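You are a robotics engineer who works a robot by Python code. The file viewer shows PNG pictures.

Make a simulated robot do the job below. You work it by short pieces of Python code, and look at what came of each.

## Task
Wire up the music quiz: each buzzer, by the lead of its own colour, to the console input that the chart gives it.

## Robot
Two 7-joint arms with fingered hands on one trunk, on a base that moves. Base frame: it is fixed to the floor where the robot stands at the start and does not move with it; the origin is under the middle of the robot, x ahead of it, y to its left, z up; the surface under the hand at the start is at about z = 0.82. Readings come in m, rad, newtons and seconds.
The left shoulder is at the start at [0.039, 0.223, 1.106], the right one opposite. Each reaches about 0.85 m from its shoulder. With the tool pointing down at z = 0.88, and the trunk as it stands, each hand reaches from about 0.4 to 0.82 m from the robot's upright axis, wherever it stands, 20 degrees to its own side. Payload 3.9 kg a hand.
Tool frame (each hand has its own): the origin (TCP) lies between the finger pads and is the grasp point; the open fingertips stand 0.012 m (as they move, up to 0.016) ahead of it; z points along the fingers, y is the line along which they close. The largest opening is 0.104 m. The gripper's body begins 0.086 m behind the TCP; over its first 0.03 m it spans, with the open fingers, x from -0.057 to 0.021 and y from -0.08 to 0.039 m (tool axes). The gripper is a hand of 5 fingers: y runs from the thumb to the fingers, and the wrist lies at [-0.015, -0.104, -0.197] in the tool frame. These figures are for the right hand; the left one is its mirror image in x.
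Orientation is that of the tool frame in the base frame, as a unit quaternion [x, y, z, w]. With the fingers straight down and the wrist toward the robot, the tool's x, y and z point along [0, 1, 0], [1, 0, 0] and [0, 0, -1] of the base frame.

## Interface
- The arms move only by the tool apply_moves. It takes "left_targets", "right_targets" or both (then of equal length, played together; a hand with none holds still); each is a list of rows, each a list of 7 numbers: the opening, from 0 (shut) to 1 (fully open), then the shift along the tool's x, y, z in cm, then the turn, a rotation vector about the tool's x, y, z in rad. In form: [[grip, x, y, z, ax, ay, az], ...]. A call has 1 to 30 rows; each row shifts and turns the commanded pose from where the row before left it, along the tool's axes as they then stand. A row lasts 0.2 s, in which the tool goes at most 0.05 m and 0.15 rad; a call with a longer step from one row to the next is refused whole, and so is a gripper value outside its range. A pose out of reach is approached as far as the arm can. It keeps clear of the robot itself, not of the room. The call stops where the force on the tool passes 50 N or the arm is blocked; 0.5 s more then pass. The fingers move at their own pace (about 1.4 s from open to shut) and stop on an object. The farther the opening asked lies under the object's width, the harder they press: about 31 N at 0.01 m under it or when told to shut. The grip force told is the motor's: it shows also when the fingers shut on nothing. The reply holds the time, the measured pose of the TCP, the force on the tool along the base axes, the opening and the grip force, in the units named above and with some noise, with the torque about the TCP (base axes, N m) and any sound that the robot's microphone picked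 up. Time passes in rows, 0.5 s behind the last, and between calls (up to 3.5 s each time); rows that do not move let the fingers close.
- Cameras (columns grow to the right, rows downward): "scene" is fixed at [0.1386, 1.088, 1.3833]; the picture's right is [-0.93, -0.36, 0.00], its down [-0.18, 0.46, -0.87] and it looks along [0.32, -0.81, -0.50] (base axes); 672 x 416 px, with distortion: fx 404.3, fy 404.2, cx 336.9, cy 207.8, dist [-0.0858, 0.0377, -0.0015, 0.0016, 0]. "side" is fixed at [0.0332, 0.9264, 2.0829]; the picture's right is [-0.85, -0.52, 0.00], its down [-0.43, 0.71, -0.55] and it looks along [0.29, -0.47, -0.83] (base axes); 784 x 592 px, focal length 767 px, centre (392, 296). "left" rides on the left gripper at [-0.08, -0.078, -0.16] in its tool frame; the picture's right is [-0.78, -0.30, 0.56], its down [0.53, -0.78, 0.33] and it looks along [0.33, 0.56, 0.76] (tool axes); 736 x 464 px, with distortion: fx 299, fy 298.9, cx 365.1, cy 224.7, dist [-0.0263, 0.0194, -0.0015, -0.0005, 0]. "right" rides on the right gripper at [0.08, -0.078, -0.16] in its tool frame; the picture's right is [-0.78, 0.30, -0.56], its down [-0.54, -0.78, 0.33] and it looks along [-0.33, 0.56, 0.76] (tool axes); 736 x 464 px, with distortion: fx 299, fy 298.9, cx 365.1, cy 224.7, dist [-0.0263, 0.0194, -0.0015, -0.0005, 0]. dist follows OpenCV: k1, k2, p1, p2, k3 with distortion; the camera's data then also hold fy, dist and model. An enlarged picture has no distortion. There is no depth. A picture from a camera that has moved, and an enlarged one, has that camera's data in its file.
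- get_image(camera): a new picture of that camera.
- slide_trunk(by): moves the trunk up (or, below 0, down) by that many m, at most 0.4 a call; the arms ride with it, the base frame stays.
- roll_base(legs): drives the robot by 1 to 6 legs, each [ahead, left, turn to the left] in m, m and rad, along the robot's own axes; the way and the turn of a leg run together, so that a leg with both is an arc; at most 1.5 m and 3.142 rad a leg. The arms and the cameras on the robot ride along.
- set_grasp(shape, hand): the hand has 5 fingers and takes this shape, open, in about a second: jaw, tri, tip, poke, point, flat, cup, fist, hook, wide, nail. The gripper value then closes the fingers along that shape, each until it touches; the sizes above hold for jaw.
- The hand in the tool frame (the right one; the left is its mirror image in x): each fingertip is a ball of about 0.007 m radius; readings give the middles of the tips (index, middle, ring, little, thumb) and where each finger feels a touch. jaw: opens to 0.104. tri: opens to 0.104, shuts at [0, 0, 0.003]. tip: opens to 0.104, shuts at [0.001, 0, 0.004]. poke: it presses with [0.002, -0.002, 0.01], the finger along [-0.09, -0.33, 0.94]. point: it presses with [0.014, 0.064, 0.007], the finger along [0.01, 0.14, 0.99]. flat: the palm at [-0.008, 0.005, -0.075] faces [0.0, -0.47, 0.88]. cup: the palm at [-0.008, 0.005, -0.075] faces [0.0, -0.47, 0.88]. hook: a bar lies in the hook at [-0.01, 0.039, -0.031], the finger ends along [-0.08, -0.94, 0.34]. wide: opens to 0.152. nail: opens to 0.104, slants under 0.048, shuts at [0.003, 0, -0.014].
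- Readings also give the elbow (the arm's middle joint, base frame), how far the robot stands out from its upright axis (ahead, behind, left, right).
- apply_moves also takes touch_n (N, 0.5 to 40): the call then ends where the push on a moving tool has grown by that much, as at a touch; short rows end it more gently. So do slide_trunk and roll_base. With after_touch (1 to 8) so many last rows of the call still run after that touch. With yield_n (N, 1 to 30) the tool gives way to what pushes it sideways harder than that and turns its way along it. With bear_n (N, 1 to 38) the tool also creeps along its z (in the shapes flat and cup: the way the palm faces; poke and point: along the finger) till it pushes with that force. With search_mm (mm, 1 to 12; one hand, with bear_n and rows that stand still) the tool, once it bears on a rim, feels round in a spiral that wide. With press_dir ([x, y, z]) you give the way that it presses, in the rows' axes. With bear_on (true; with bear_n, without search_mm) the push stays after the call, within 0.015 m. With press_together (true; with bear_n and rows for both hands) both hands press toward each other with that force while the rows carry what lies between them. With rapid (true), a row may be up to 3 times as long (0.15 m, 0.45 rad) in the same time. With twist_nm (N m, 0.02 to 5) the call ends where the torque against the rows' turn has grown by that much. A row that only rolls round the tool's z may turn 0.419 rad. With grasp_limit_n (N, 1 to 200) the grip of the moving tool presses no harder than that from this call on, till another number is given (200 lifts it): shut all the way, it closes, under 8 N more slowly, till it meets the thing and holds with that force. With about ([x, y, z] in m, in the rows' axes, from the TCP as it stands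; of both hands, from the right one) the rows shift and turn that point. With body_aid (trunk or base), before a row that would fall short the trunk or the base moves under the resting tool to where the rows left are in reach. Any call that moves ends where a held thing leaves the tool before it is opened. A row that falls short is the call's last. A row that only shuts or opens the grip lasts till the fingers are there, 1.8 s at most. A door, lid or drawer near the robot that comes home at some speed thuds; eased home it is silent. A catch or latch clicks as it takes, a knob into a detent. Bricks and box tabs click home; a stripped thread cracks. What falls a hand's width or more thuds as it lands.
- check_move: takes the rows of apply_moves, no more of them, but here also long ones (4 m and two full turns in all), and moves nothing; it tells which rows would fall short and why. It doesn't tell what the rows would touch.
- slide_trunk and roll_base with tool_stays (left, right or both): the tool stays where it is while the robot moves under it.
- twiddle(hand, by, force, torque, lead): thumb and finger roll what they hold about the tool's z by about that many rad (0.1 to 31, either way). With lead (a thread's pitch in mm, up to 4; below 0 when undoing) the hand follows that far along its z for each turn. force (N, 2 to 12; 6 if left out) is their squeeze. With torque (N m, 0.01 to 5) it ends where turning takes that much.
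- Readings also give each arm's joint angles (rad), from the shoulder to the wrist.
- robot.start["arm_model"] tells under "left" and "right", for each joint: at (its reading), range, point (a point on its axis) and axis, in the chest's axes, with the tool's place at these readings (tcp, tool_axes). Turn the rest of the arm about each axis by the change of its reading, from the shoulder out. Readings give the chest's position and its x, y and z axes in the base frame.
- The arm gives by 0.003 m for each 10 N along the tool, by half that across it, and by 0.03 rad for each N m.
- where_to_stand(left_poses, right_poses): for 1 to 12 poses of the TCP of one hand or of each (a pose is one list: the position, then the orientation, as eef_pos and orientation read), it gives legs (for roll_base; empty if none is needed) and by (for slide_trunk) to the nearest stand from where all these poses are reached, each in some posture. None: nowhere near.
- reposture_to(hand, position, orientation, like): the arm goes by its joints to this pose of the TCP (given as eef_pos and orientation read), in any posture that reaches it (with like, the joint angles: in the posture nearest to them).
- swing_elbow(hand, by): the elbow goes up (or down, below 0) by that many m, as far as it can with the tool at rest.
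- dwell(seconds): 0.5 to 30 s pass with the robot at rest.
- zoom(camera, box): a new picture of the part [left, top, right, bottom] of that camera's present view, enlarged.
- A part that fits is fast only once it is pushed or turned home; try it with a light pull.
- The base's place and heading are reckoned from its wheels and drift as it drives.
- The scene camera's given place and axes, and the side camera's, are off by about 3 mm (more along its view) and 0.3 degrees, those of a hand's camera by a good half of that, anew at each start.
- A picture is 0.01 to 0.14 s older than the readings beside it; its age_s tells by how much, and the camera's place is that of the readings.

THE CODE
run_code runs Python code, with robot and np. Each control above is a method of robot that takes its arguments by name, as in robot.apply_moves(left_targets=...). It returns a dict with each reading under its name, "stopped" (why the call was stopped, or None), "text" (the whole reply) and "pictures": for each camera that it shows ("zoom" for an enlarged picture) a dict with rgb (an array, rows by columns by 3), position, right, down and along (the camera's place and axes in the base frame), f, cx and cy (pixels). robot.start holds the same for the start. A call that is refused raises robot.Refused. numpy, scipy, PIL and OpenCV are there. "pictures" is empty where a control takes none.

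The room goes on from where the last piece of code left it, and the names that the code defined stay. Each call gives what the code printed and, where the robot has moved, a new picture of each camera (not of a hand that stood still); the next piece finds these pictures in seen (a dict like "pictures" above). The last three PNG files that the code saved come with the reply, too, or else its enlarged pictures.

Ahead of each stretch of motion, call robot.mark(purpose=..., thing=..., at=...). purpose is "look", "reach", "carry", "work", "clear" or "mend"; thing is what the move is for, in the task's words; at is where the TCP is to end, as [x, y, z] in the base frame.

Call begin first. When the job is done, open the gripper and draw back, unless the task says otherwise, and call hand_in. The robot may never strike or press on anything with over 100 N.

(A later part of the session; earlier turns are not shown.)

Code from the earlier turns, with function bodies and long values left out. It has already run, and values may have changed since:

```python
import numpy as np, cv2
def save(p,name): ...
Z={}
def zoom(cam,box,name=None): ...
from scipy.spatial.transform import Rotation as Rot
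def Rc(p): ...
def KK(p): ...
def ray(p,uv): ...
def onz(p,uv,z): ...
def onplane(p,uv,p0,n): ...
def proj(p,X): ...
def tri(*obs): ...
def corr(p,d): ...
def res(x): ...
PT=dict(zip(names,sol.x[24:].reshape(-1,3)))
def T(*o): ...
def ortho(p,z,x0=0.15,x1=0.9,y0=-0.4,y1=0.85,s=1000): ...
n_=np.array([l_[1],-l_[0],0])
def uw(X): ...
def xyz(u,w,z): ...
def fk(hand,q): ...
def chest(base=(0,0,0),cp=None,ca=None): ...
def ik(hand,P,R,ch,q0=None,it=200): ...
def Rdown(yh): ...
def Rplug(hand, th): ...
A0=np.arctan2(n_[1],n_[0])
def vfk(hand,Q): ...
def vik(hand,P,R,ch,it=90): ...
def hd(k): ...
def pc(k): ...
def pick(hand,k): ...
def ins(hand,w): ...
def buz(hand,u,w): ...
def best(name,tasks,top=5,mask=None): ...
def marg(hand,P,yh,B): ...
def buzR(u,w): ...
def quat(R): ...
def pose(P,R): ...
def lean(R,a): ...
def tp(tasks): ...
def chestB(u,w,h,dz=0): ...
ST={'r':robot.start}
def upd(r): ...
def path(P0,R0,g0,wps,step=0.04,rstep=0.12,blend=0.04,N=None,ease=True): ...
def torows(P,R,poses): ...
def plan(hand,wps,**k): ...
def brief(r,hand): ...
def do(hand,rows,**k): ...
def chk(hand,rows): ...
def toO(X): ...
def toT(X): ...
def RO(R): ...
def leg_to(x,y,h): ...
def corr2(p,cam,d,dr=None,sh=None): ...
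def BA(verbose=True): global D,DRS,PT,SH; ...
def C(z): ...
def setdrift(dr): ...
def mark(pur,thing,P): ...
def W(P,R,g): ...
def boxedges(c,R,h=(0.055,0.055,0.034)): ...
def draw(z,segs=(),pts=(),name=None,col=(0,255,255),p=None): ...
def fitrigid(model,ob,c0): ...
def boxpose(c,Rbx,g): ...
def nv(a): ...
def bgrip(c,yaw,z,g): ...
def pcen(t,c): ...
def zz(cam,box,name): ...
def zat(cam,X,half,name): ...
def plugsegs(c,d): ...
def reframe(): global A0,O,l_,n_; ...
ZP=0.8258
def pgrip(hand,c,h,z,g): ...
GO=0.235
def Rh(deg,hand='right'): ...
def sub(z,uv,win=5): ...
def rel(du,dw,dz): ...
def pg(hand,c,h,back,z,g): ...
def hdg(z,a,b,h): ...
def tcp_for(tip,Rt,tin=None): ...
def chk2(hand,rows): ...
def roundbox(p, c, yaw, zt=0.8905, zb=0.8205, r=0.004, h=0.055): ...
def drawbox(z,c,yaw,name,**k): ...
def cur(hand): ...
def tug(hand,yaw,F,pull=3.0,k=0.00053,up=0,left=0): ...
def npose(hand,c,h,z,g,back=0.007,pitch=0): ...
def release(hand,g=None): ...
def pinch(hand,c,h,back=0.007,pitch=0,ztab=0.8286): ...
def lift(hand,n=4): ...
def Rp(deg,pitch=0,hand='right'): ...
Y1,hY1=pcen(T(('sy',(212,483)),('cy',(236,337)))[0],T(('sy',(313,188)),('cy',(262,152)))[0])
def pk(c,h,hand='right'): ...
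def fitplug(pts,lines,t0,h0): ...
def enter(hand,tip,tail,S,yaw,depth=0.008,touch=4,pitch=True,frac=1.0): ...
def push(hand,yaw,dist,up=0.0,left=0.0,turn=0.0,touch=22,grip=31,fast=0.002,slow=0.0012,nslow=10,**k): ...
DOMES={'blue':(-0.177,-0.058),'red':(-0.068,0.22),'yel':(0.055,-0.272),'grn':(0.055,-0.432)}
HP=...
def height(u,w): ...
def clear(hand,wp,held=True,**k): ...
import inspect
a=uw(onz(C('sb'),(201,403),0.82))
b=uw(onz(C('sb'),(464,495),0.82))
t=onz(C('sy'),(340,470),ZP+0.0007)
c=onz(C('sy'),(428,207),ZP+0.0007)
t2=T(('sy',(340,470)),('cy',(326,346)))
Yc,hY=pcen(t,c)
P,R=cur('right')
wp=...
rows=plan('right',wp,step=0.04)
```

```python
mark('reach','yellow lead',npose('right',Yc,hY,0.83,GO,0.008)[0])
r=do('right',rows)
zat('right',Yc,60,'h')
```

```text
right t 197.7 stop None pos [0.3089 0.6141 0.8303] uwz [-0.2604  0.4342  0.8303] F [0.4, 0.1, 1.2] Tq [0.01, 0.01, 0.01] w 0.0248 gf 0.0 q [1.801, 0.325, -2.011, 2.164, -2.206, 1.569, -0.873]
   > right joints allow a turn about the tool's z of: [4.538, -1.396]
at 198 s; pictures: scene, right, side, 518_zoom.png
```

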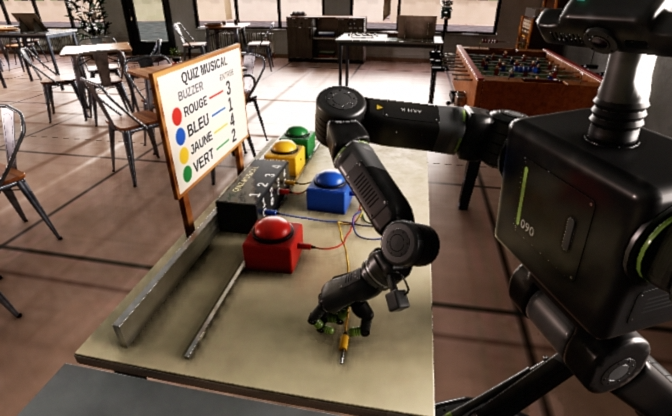

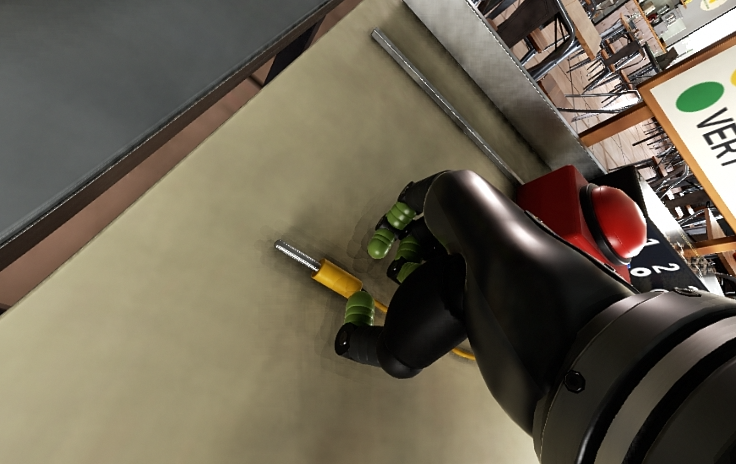

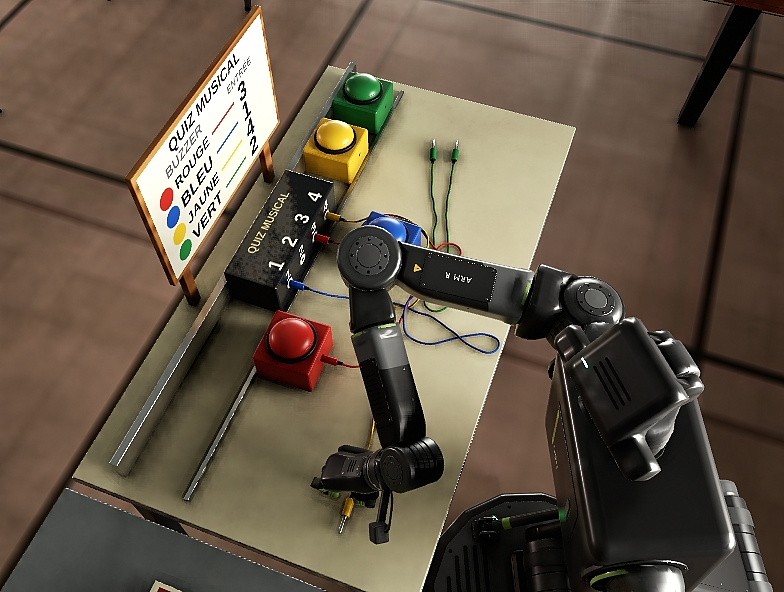

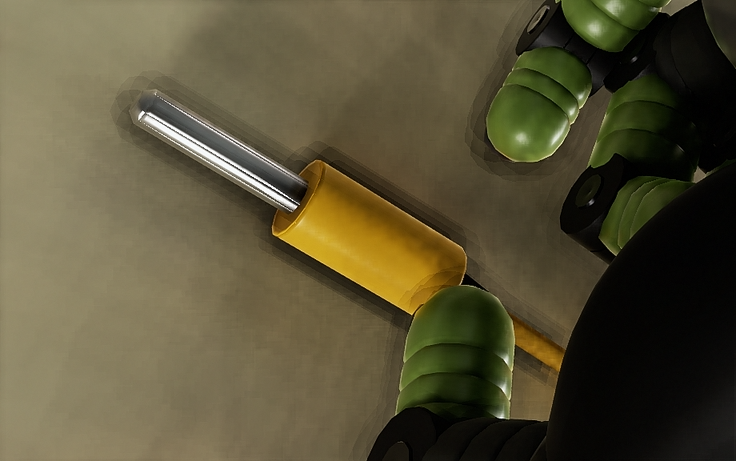

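```python
P,R=cur('right'); print(uw(toT(P)), uw(toT(npose('right',Yc,hY,0.848,GO,0.008)[0])), np.degrees(Rot.from_matrix(R.T@npose('right',Yc,hY,0.848,GO,0.008)[1]).as_rotvec()))
t=onz(C('h'),(133,102),ZP+0.0007); c=onz(C('h'),(510,325),ZP+0.0007); print(uw(t),uw(c),np.linalg.norm(t-c))
f=onz(C('h'),(297,199),ZP+0.0007); print(uw(f))
c2,h2=pcen(t,c); print(uw(c2),np.degrees(h2-A0))
```

```text
[-0.2614  0.4324  0.8309] [-0.2641  0.4368  0.8345] [-0.0674  0.2423 -0.2638]
[-0.2703  0.4915  0.8265] [-0.2656  0.4169  0.8265] 0.07469563316017876
[-0.2684  0.4615  0.8265]
[-0.2673  0.4442  0.8265] 93.62675939339566
at 198 s; pictures: none, as the robot has not moved
```

```python
Yc=xyz(-0.2670,0.4468,0.8265); hY=A0+np.radians(93.7)
r=pinch('right',Yc,hY,back=0.008)
```

```text
right t 198.6 stop None pos [0.3042 0.6167 0.8178] uwz [-0.2644  0.4377  0.8178] F [0.0, -0.4, -0.4] Tq [-0.03, 0.02, -0.01] w 0.0248 gf 0.0 q [1.796, 0.305, -2.012, 2.168, -2.218, 1.581, -0.857]
   > right joints allow a turn about the tool's z of: [4.538, -1.571]
right t 201.0 stop None pos [0.3033 0.6162 0.8125] uwz [-0.2654  0.4374  0.8125] F [-0.1, -1.0, 3.6] Tq [0.06, -0.04, -0.01] w 0.0092 gf 4.6 q [1.785, 0.3, -2.019, 2.164, -2.231, 1.581, -0.85]
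   > right joints allow a turn about the tool's z of: [4.538, -1.571]
[[0.0029, 0.0097, -0.0136], [-0.0082, -0.0044, -0.0563], [-0.0252, -0.0067, -0.0627], [-0.0357, -0.0079, -0.0683], [0.0028, -0.0139, -0.0152]] [[0.0042, 0.0088, -0.0121], None, None, None, [0.0032, -0.0077, -0.0154]]
at 201 s; pictures: scene, right, side
```

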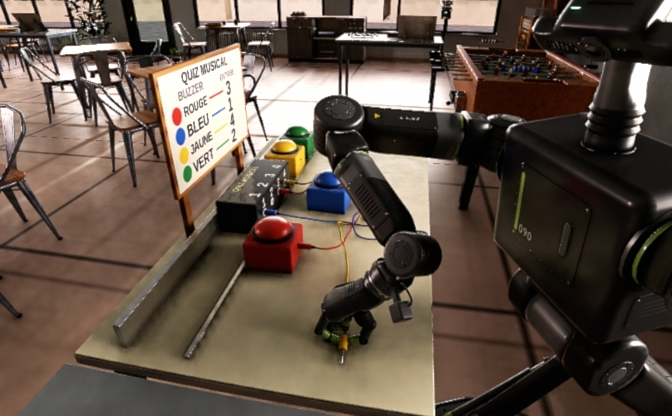

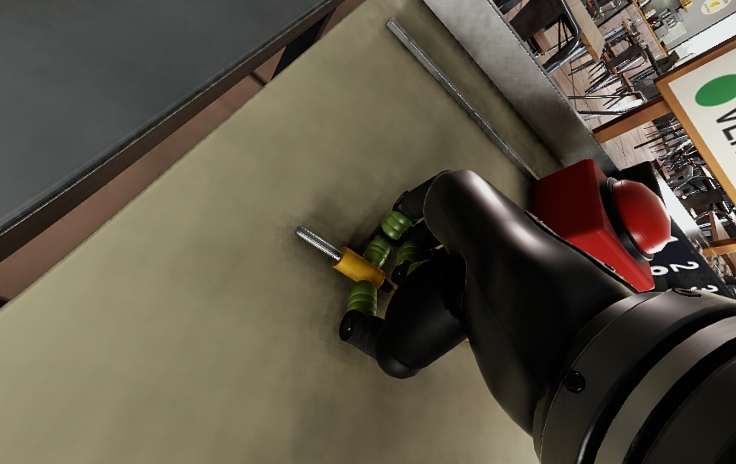

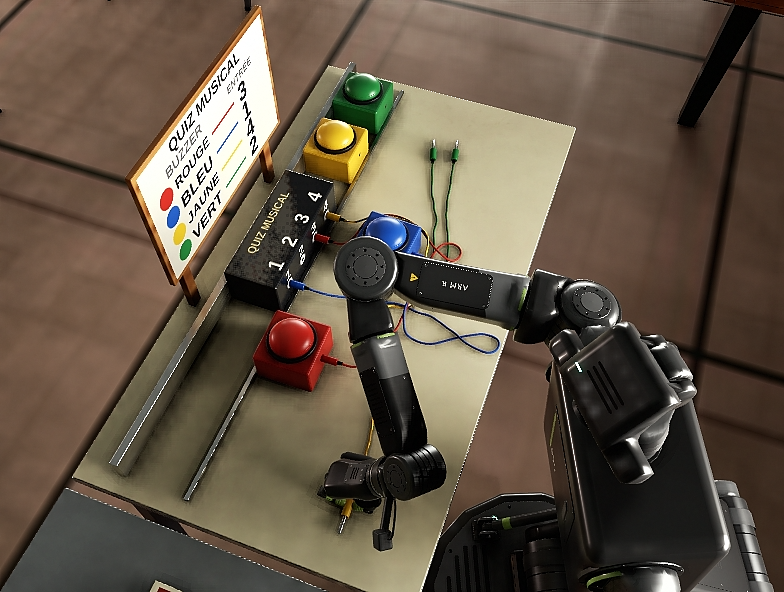

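```python
S=PT['bY']; print(uw(S))
PY=tcp_for(S-0.010*n_,Rp(0))
mark('carry','yellow lead',toO(tcp_for(S+0.03*n_,Rp(0))))
r=lift('right',3)
wpA=[W(xyz(-0.26,0.39,0.88),Rp(88),0),W(xyz(-0.21,0.26,0.905),Rp(55),0),W(xyz(-0.215,0.02,0.92),Rp(20,-8),0),W(xyz(-0.243,-0.07,0.925),Rp(18,-12),0)]
wpB=[W(xyz(-0.225,-0.18,0.912),Rp(10,-6),0),W(xyz(-0.15,-0.265,0.872),Rp(0,0),0),W(PY,Rp(0),0)]
rowsA=plan('right',wpA,step=0.028); chk2('right',rowsA[:30]); clear('right',wpA+wpB)
rowsAB=plan('right',wpA+wpB,step=0.04); chk2('right',rowsAB[:30])
zat('right',toT(cur('right')[0])+0.02*nv(hY),70,'h')
```

```text
[-0.0001 -0.2705  0.8611]
right t 202.1 stop None pos [0.3049 0.6152 0.8367] uwz [-0.2641  0.4361  0.8367] F [-0.5, -0.3, -0.3] Tq [0.01, 0.03, 0.0] w 0.0083 gf 5.2 q [1.833, 0.318, -1.976, 2.187, -2.169, 1.595, -0.876]
   > right joints allow a turn about the tool's z of: [4.538, -1.396]
[[0.0031, 0.0109, -0.0127], [-0.0081, -0.0024, -0.0586], [-0.0252, -0.0061, -0.0643], [-0.0371, -0.0059, -0.0691], [0.0028, -0.0139, -0.0152]] [[0.0025, 0.006, -0.0135], None, None, None, [0.0037, -0.0079, -0.0154]]
22 every row is in reach
clearance (np.float64(0.0441), 0, array([-0.188, -0.073,  0.943]))
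25 every row is in reach
at 202 s; pictures: scene, right, side, 534_zoom.png
```

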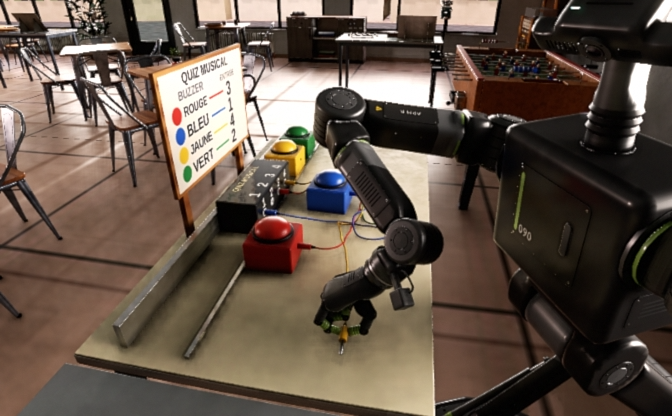

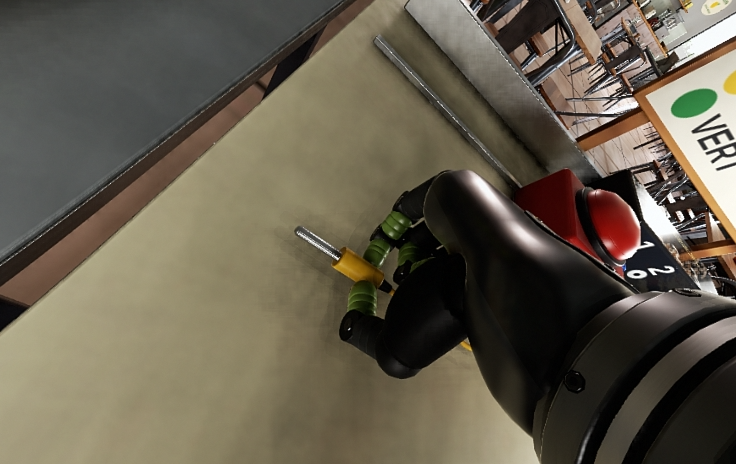

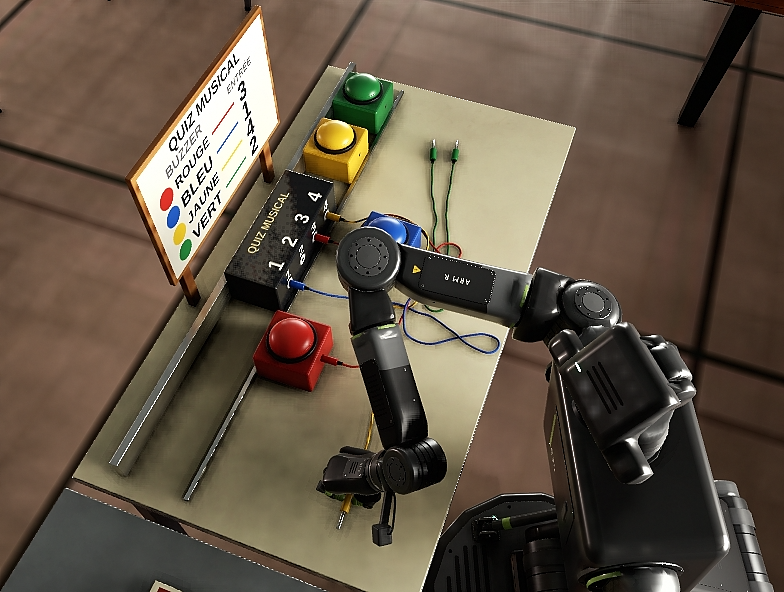

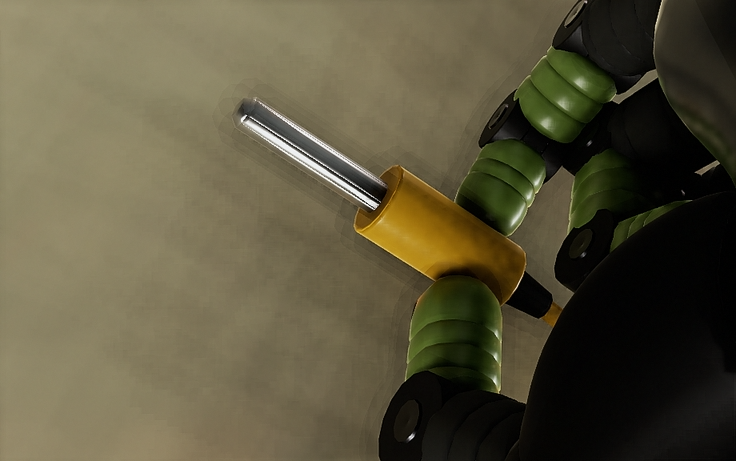

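```python
wp=wpA+[W(xyz(-0.236,-0.13,0.917),Rp(14,-9),0)]
rows=plan('right',wp,step=0.028); ok=chk2('right',rows)
if ok:
    r=do('right',rows,grasp_limit_n=12)
    zz('side',[250,130,570,372],'s'); zz('scene',[220,110,480,271],'c')
```

```text
24 every row is in reach
right t 208.1 stop None pos [0.4481 0.068  0.9134] uwz [-0.234  -0.1287  0.9134] F [0.2, 0.7, 0.1] Tq [-0.01, 0.0, 0.02] w 0.0075 gf 11.4 q [1.808, 2.136, -1.632, 2.318, -2.251, 1.716, -1.267]
   > right joints allow a turn about the tool's z of: [6.283, -1.222]
at 208 s; pictures: scene, right, side, 539_zoom.png, 540_zoom.png
```

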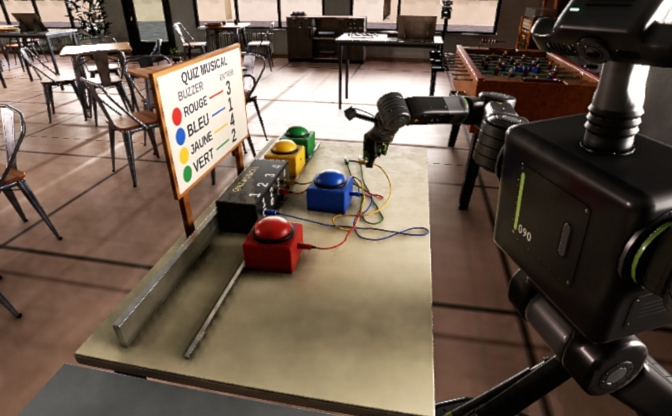

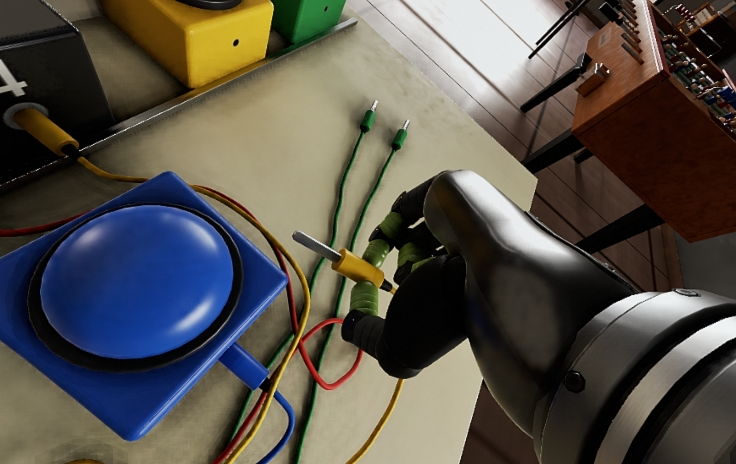

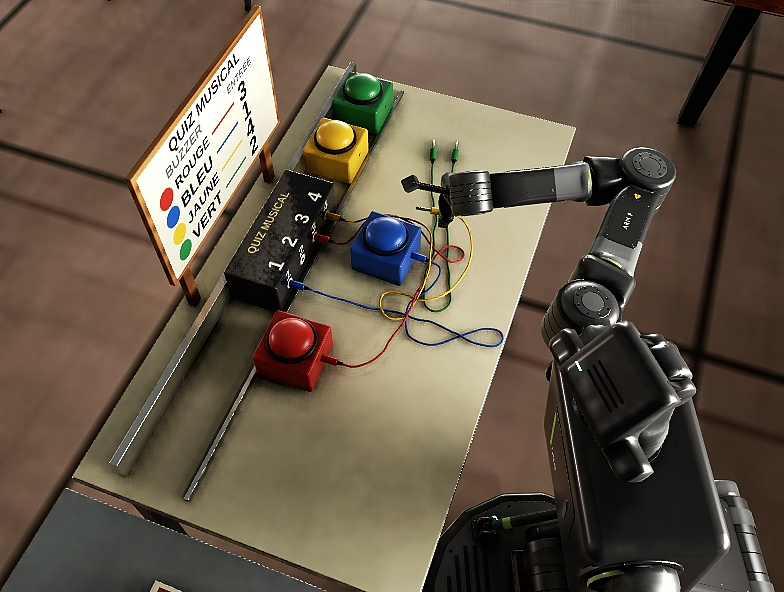

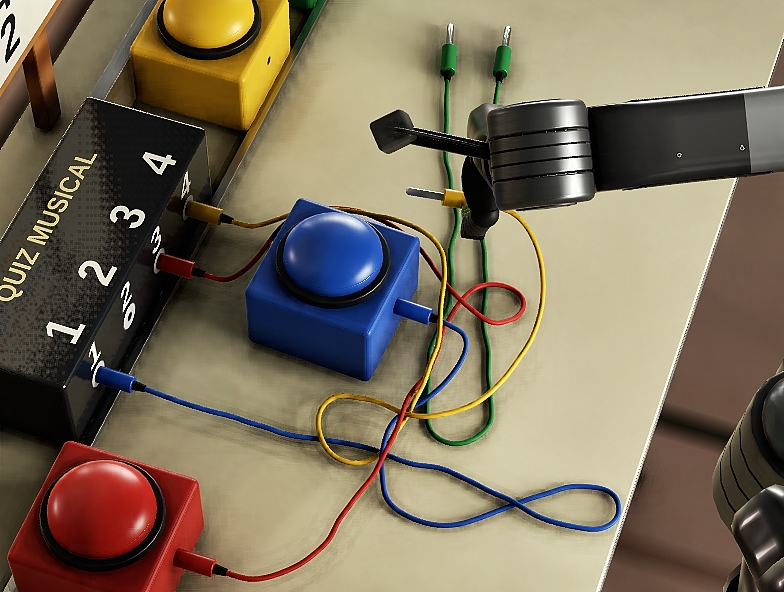

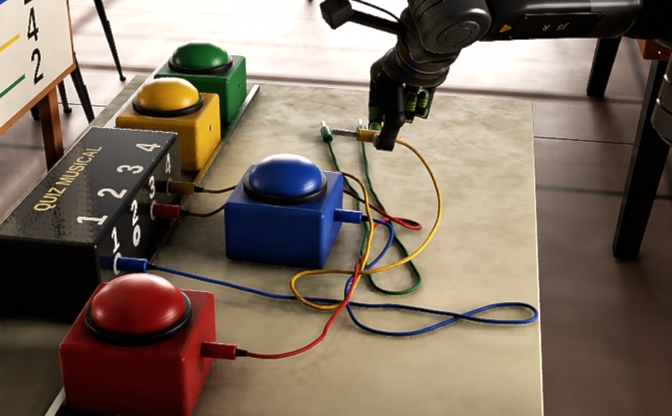

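```python
zat('right',xyz(-0.165,-0.365,0.826),45,'hg')
wp=[W(xyz(-0.21,-0.2,0.9),Rp(8,-5),0),W(xyz(-0.135,-0.268,0.862),Rp(0,0),0),W(PY,Rp(0),0)]
rows=plan('right',wp,step=0.024); ok=chk2('right',rows); clear('right',wp)
if ok:
    r=do('right',rows,grasp_limit_n=12)
    zat('right',S-0.03*n_,105,'h'); zat('scene',S-0.025*n_,25,'c'); zat('side',S-0.025*n_,40,'s')
```

```text
13 every row is in reach
clearance (np.float64(0.0427), 0, array([-0.182, -0.116,  0.933]))
right t 211.8 stop None pos [ 0.6407 -0.0404  0.8464] uwz [-0.0672 -0.2737  0.8464] F [0.1, 1.5, -0.9] Tq [0.04, 0.03, 0.02] w 0.0075 gf 11.7 q [1.655, 1.543, -1.763, 1.161, -2.14, 1.415, -1.457]
   > right joints allow a turn about the tool's z of: [0.698, -1.222]
at 212 s; pictures: scene, right, side, 549_zoom.png, 551_zoom.png, 553_zoom.png
```

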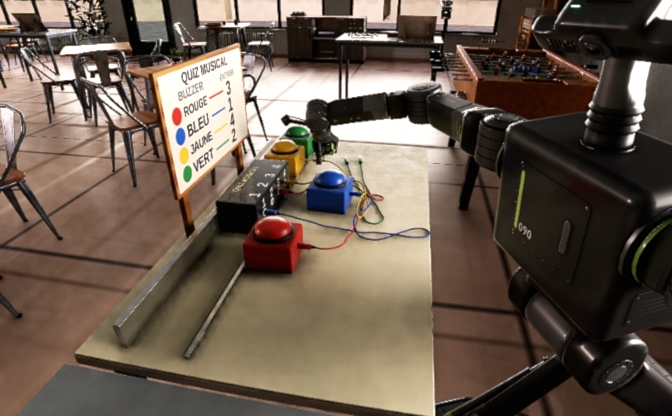

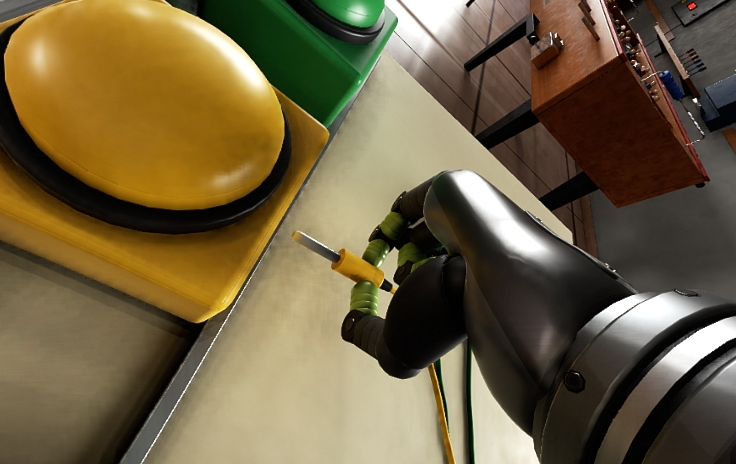

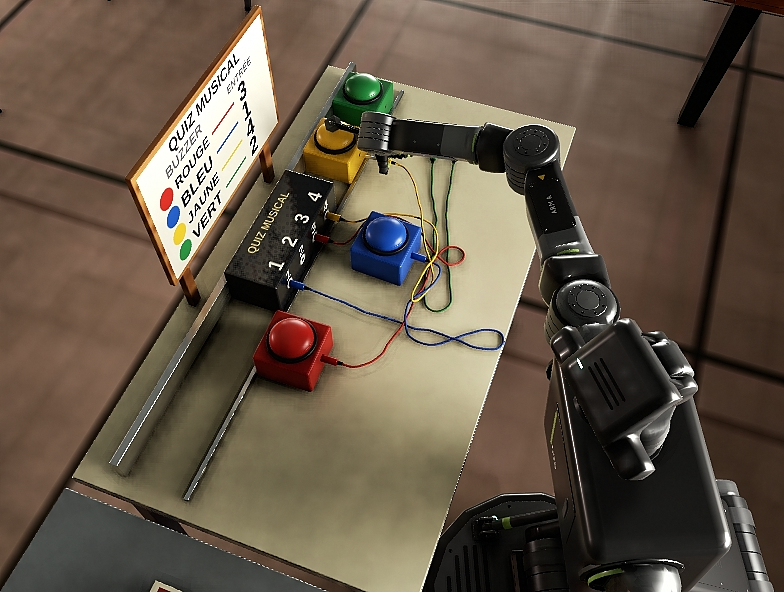

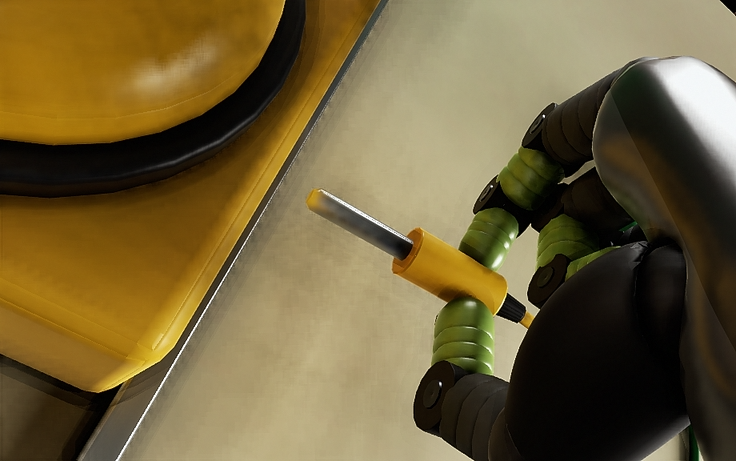

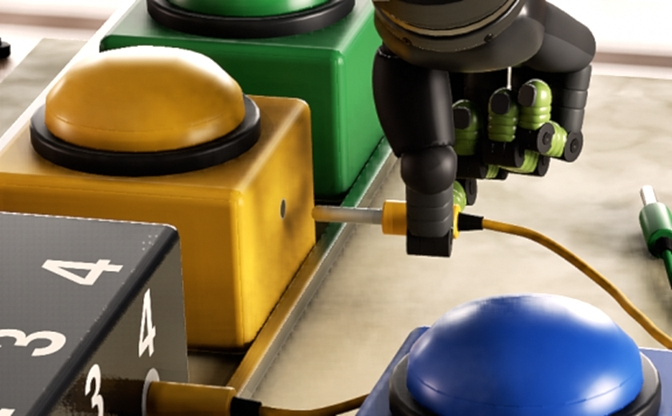

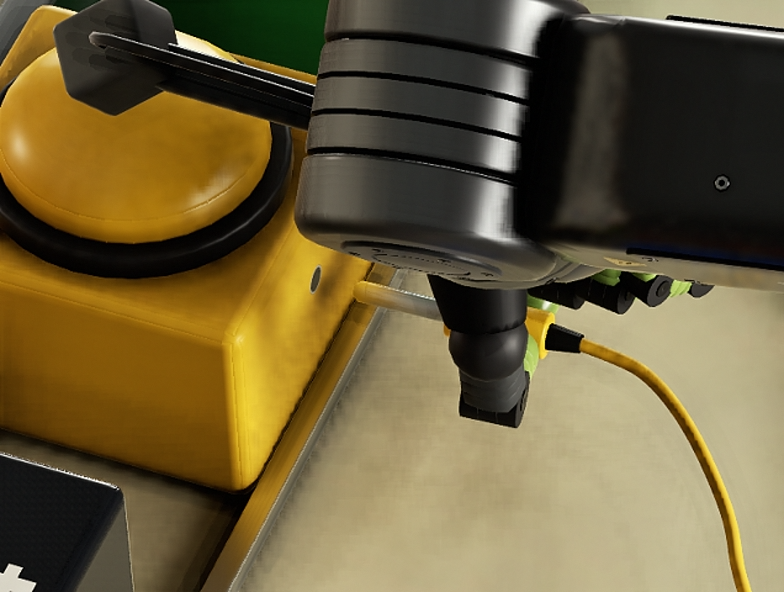

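```python
Sx,e=T(('c',(283,209)),('s',(316,279.5))); print(uw(Sx),e,uw(S))
print(proj(C('c'),S),proj(C('s'),S))
t0=S-0.01*n_
tA=fitplug([('c',(313,213),0),('c',(482,223.5),0.07),('s',(355,291),0),('s',(582,345),0.07)],[],t0,A0)
tB=fitplug([('c',(313,213),0),('c',(482,223.5),0.07),('s',(355,291),0),('s',(582,345),0.07),('h',(309,196),0),('h',(526,318),0.07)],[],t0,A0)
print(uw(onz(C('h'),(309,196),uw(tA[0])[2])), hdg('h',(526,318),(309,196),0.86))
```

```text
[-0.0001 -0.2699  0.861 ] [0.1, 0.1] [-0.0001 -0.2705  0.8611]
[283.7652 208.3922] [316.3975 277.8618]
tip [-0.0119 -0.2711  0.8595] yaw 2.4 pitch 0.0 res [-0.4  0.5  1.7 -0.1 -0.4 -0.5 -0.5  0.1]
tip [-0.0124 -0.2703  0.8601] yaw 1.7 pitch -1.1 res [ 0.3  0.   2.1 -2.8  0.2  0.4 -0.8 -0.   1.   0.4 -3.   0.1]
[-0.0122 -0.2705  0.8595] 2.6733566438730065
at 212 s; pictures: none, as the robot has not moved
```

```python
mark('work','yellow lead into the yellow buzzer',toO(tcp_for(Sx+0.030*n_,Rp(0))))
r=enter('right',tA[0],tA[1],Sx,A0,frac=0.8,pitch=False)
zat('scene',S-0.025*n_,25,'c'); zat('side',S-0.025*n_,40,'s')
```

```text
gap 11.8 lat [-0.   1.2  1.5] turn [ 0.      0.     -1.9449]
right t 213.9 stop None pos [ 0.6613 -0.0333  0.8475] uwz [-0.0456 -0.2709  0.8475] F [0.0, 0.2, -0.6] Tq [0.0, 0.05, -0.02] w 0.0075 gf 12.1 q [1.642, 1.459, -1.756, 1.044, -2.115, 1.417, -1.461]
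   > right joints allow a turn about the tool's z of: [0.524, -1.222]
[[0.0043, 0.0097, -0.0145], [-0.0081, -0.0024, -0.0586], [-0.0255, -0.0043, -0.0648], [-0.0367, -0.006, -0.071], [0.0026, -0.0129, -0.0148]] [[0.0043, 0.0058, -0.0139], None, None, None, [0.0015, -0.008, -0.0149]]
at 214 s; pictures: scene, right, side, 558_zoom.png, 560_zoom.png
```

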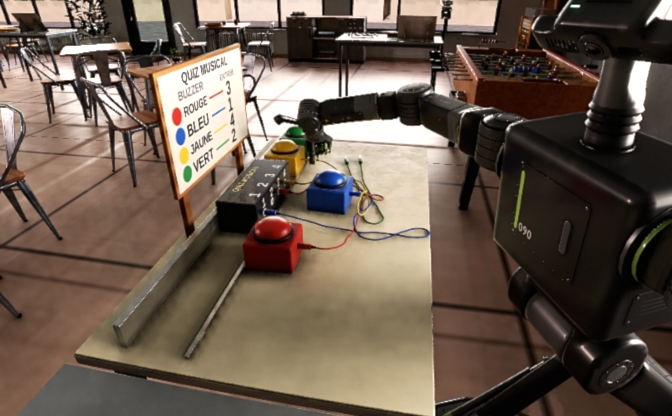

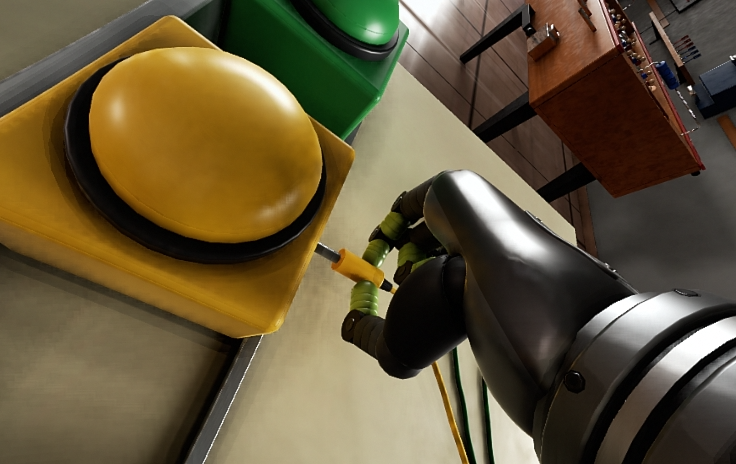

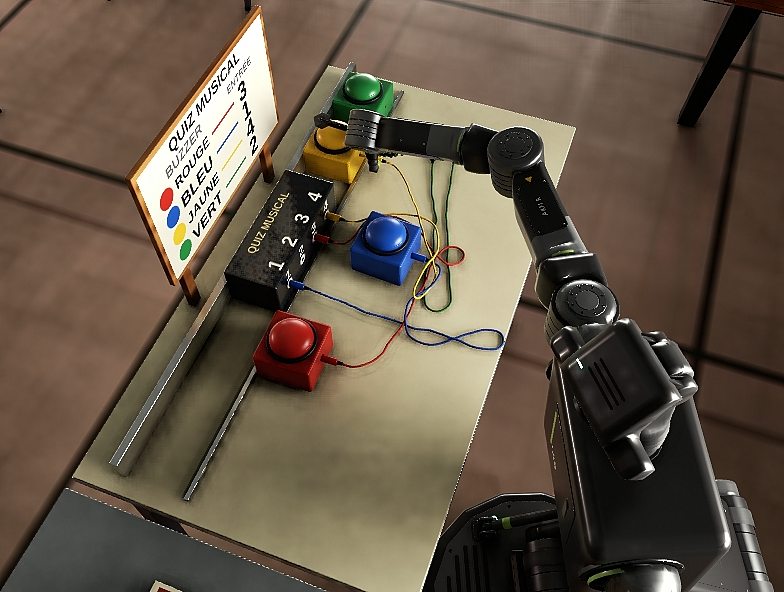

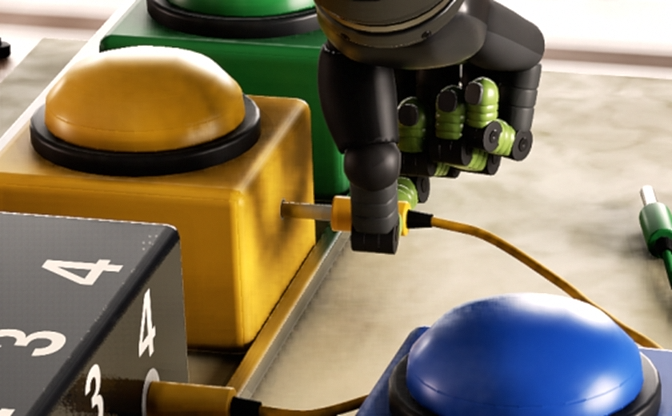

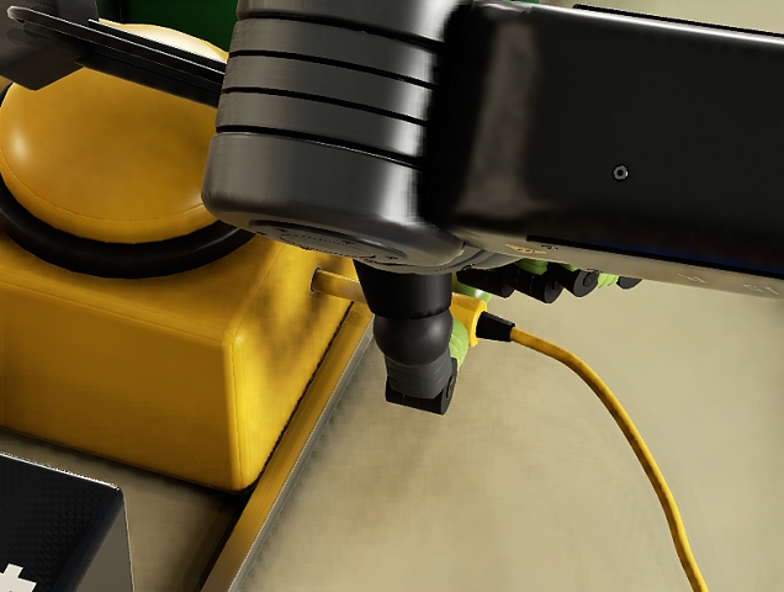

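```python
P,R=cur('right'); chk2('right',torows(P,R,[(P+rel(0.04,0,0),R,0)]))
r=push('right',A0,0.032,up=0.001,left=0.0015,grip=30)
zat('scene',S-0.025*n_,25,'c'); zat('right',S-0.03*n_,105,'h')
```

```text
1 every row is in reach
right t 218.6 stop None pos [ 0.6859 -0.0287  0.8492] uwz [-0.0206 -0.2713  0.8492] F [-17.2, -0.7, -0.3] Tq [0.0, -0.27, -0.08] w 0.0054 gf 29.8 q [1.658, 1.328, -1.822, 0.836, -2.054, 1.374, -1.515]
   > right joints allow a turn about the tool's z of: [0.349, -1.222]
   > heard: snap
[[0.0028, 0.0093, -0.0134], [-0.0081, -0.0024, -0.0586], [-0.0255, -0.0043, -0.0648], [-0.0367, -0.006, -0.071], [0.0001, -0.0122, -0.0163]] [[0.0026, 0.0048, -0.013], None, None, None, [0.0, -0.0081, -0.0149]]
F uwz [-17.    2.8  -0.3]
at 219 s; pictures: scene, right, side, 567_zoom.png, 569_zoom.png
```

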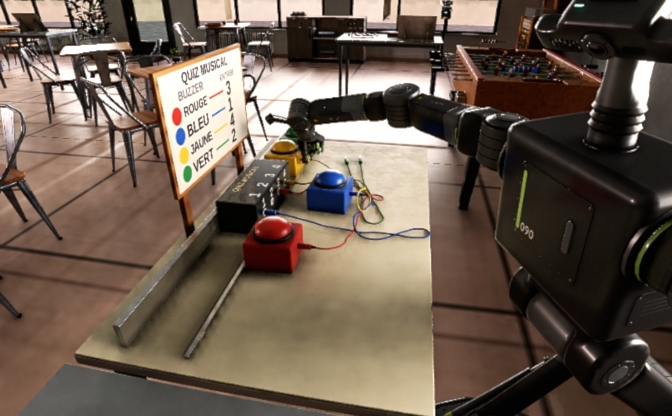

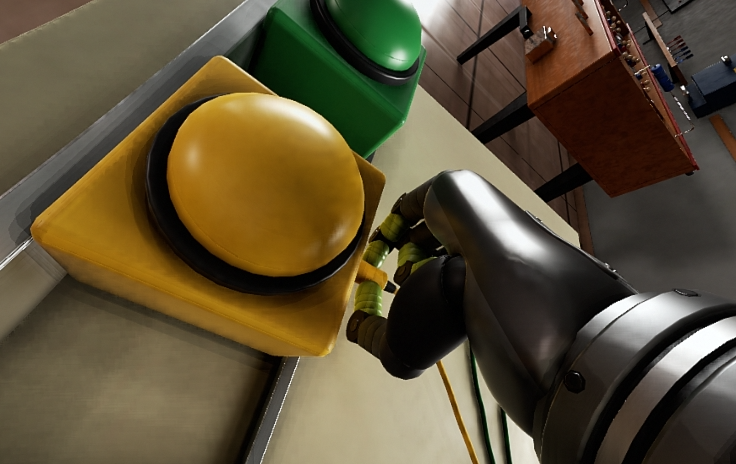

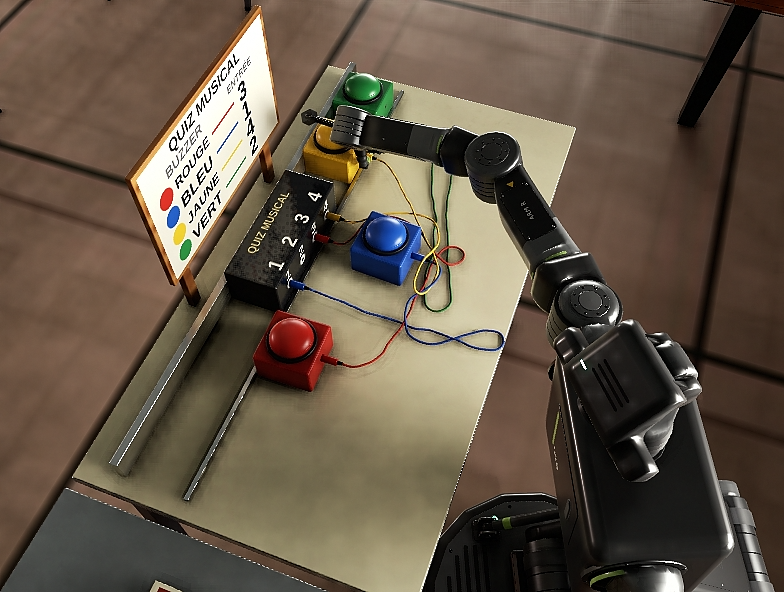

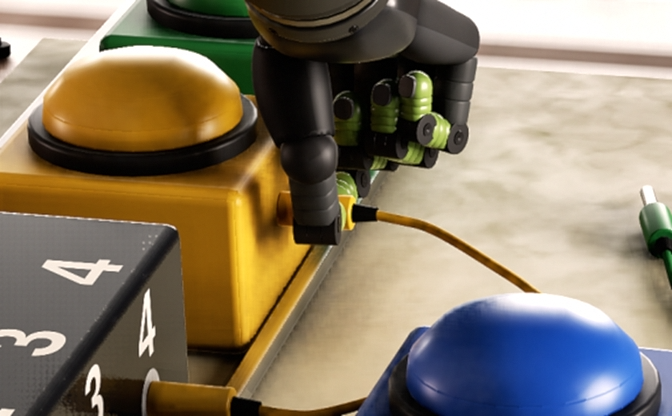

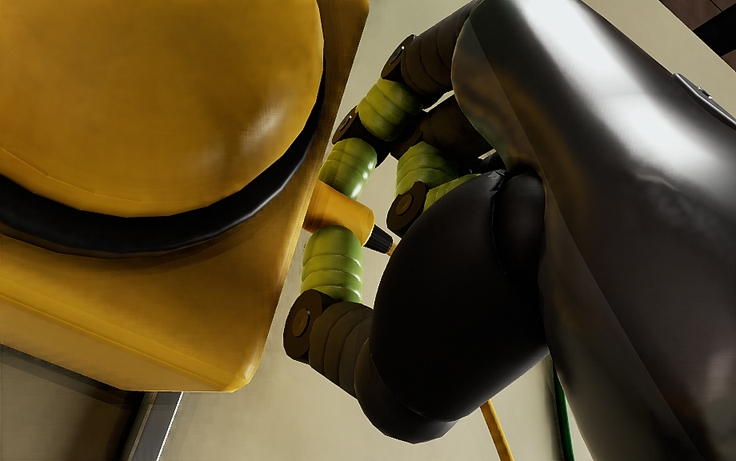

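```python
r=tug('right',A0,17,pull=3.5,k=0.0005,up=0.001,left=0.0008)
zat('scene',S-0.025*n_,25,'c')
```

```text
right t 219.9 stop None pos [ 0.6842 -0.0281  0.8479] uwz [-0.0221 -0.2704  0.8479] F [3.5, -0.7, 2.1] Tq [0.03, 0.04, -0.09] w 0.0053 gf 30.5 q [1.667, 1.361, -1.817, 0.894, -2.07, 1.381, -1.499]
   > right joints allow a turn about the tool's z of: [0.349, -1.222]
pull 3.287200253542933
at 220 s; pictures: scene, side, 574_zoom.png
```

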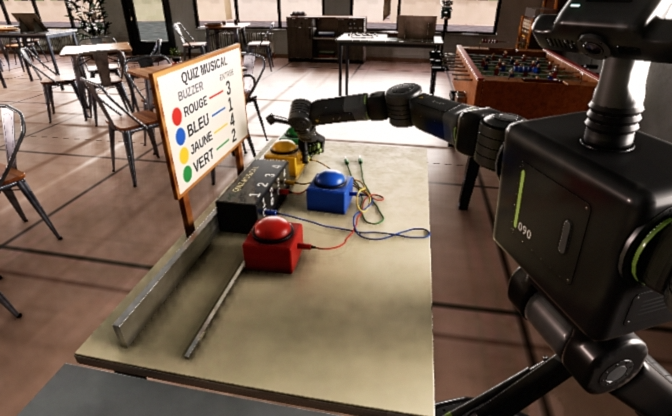

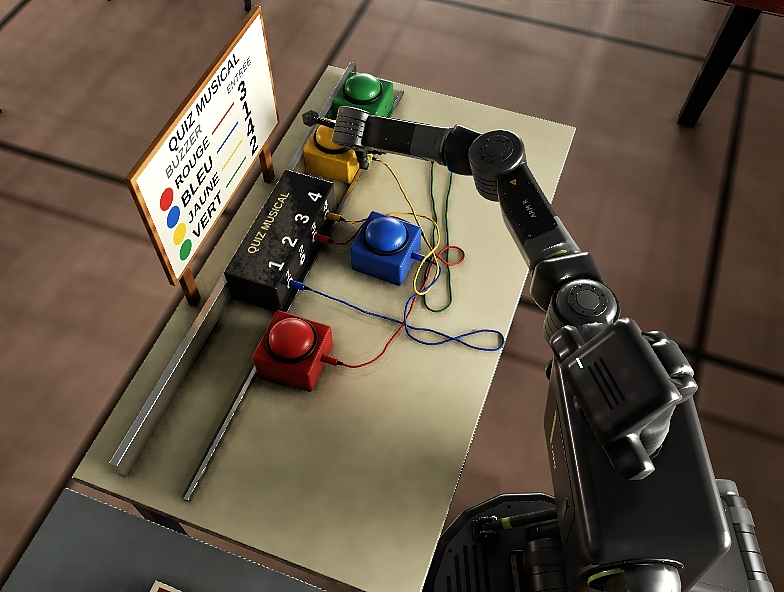

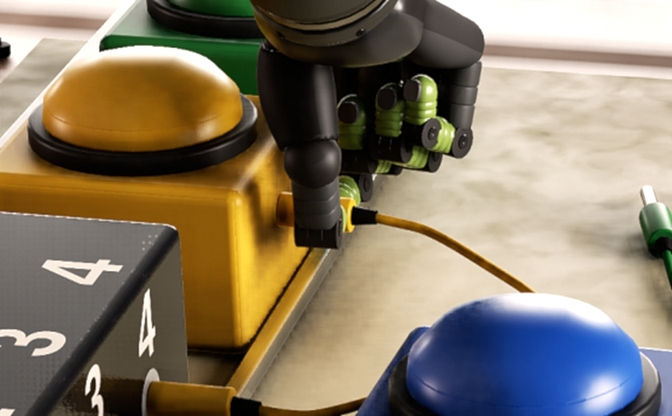

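```python
print(robot.start['right_eef_pos'],robot.start['right_orientation'],robot.start['left_eef_pos'],robot.start['left_orientation'],robot.start['right_joint angles'],robot.start['left_joint angles'])
zz('side',[0,0,784,592],'sideall')
print('foosball foot',uw(onz(C('sideall'),(686,123),0)))
from PIL import Image
Image.fromarray(Z['hg']['rgb']).save('/tmp/hg.png')
p=zat('side',xyz(-0.165,-0.365,0.826),36,'sg'); Image.fromarray(Z['sg']['rgb']).save('/tmp/sg.png')
p=zat('scene',xyz(-0.165,-0.365,0.826),20,'cg'); Image.fromarray(Z['cg']['rgb']).save('/tmp/cg.png')
```

```text
[0.4983, -0.0263, 1.1852] [0.708, 0.707, -0.001, -0.001] [0.4948, 0.3564, 1.1543] [0.707, 0.707, -0.001, 0.0] [2.178, 0.328, -1.347, 1.524, -1.712, 1.74, -1.974] [1.752, 1.025, -0.829, 1.67, 1.306, -1.834, 0.504]
foosball foot [-0.7697 -1.6152  0.    ]
at 220 s; pictures: hg.png, sg.png, cg.png
```

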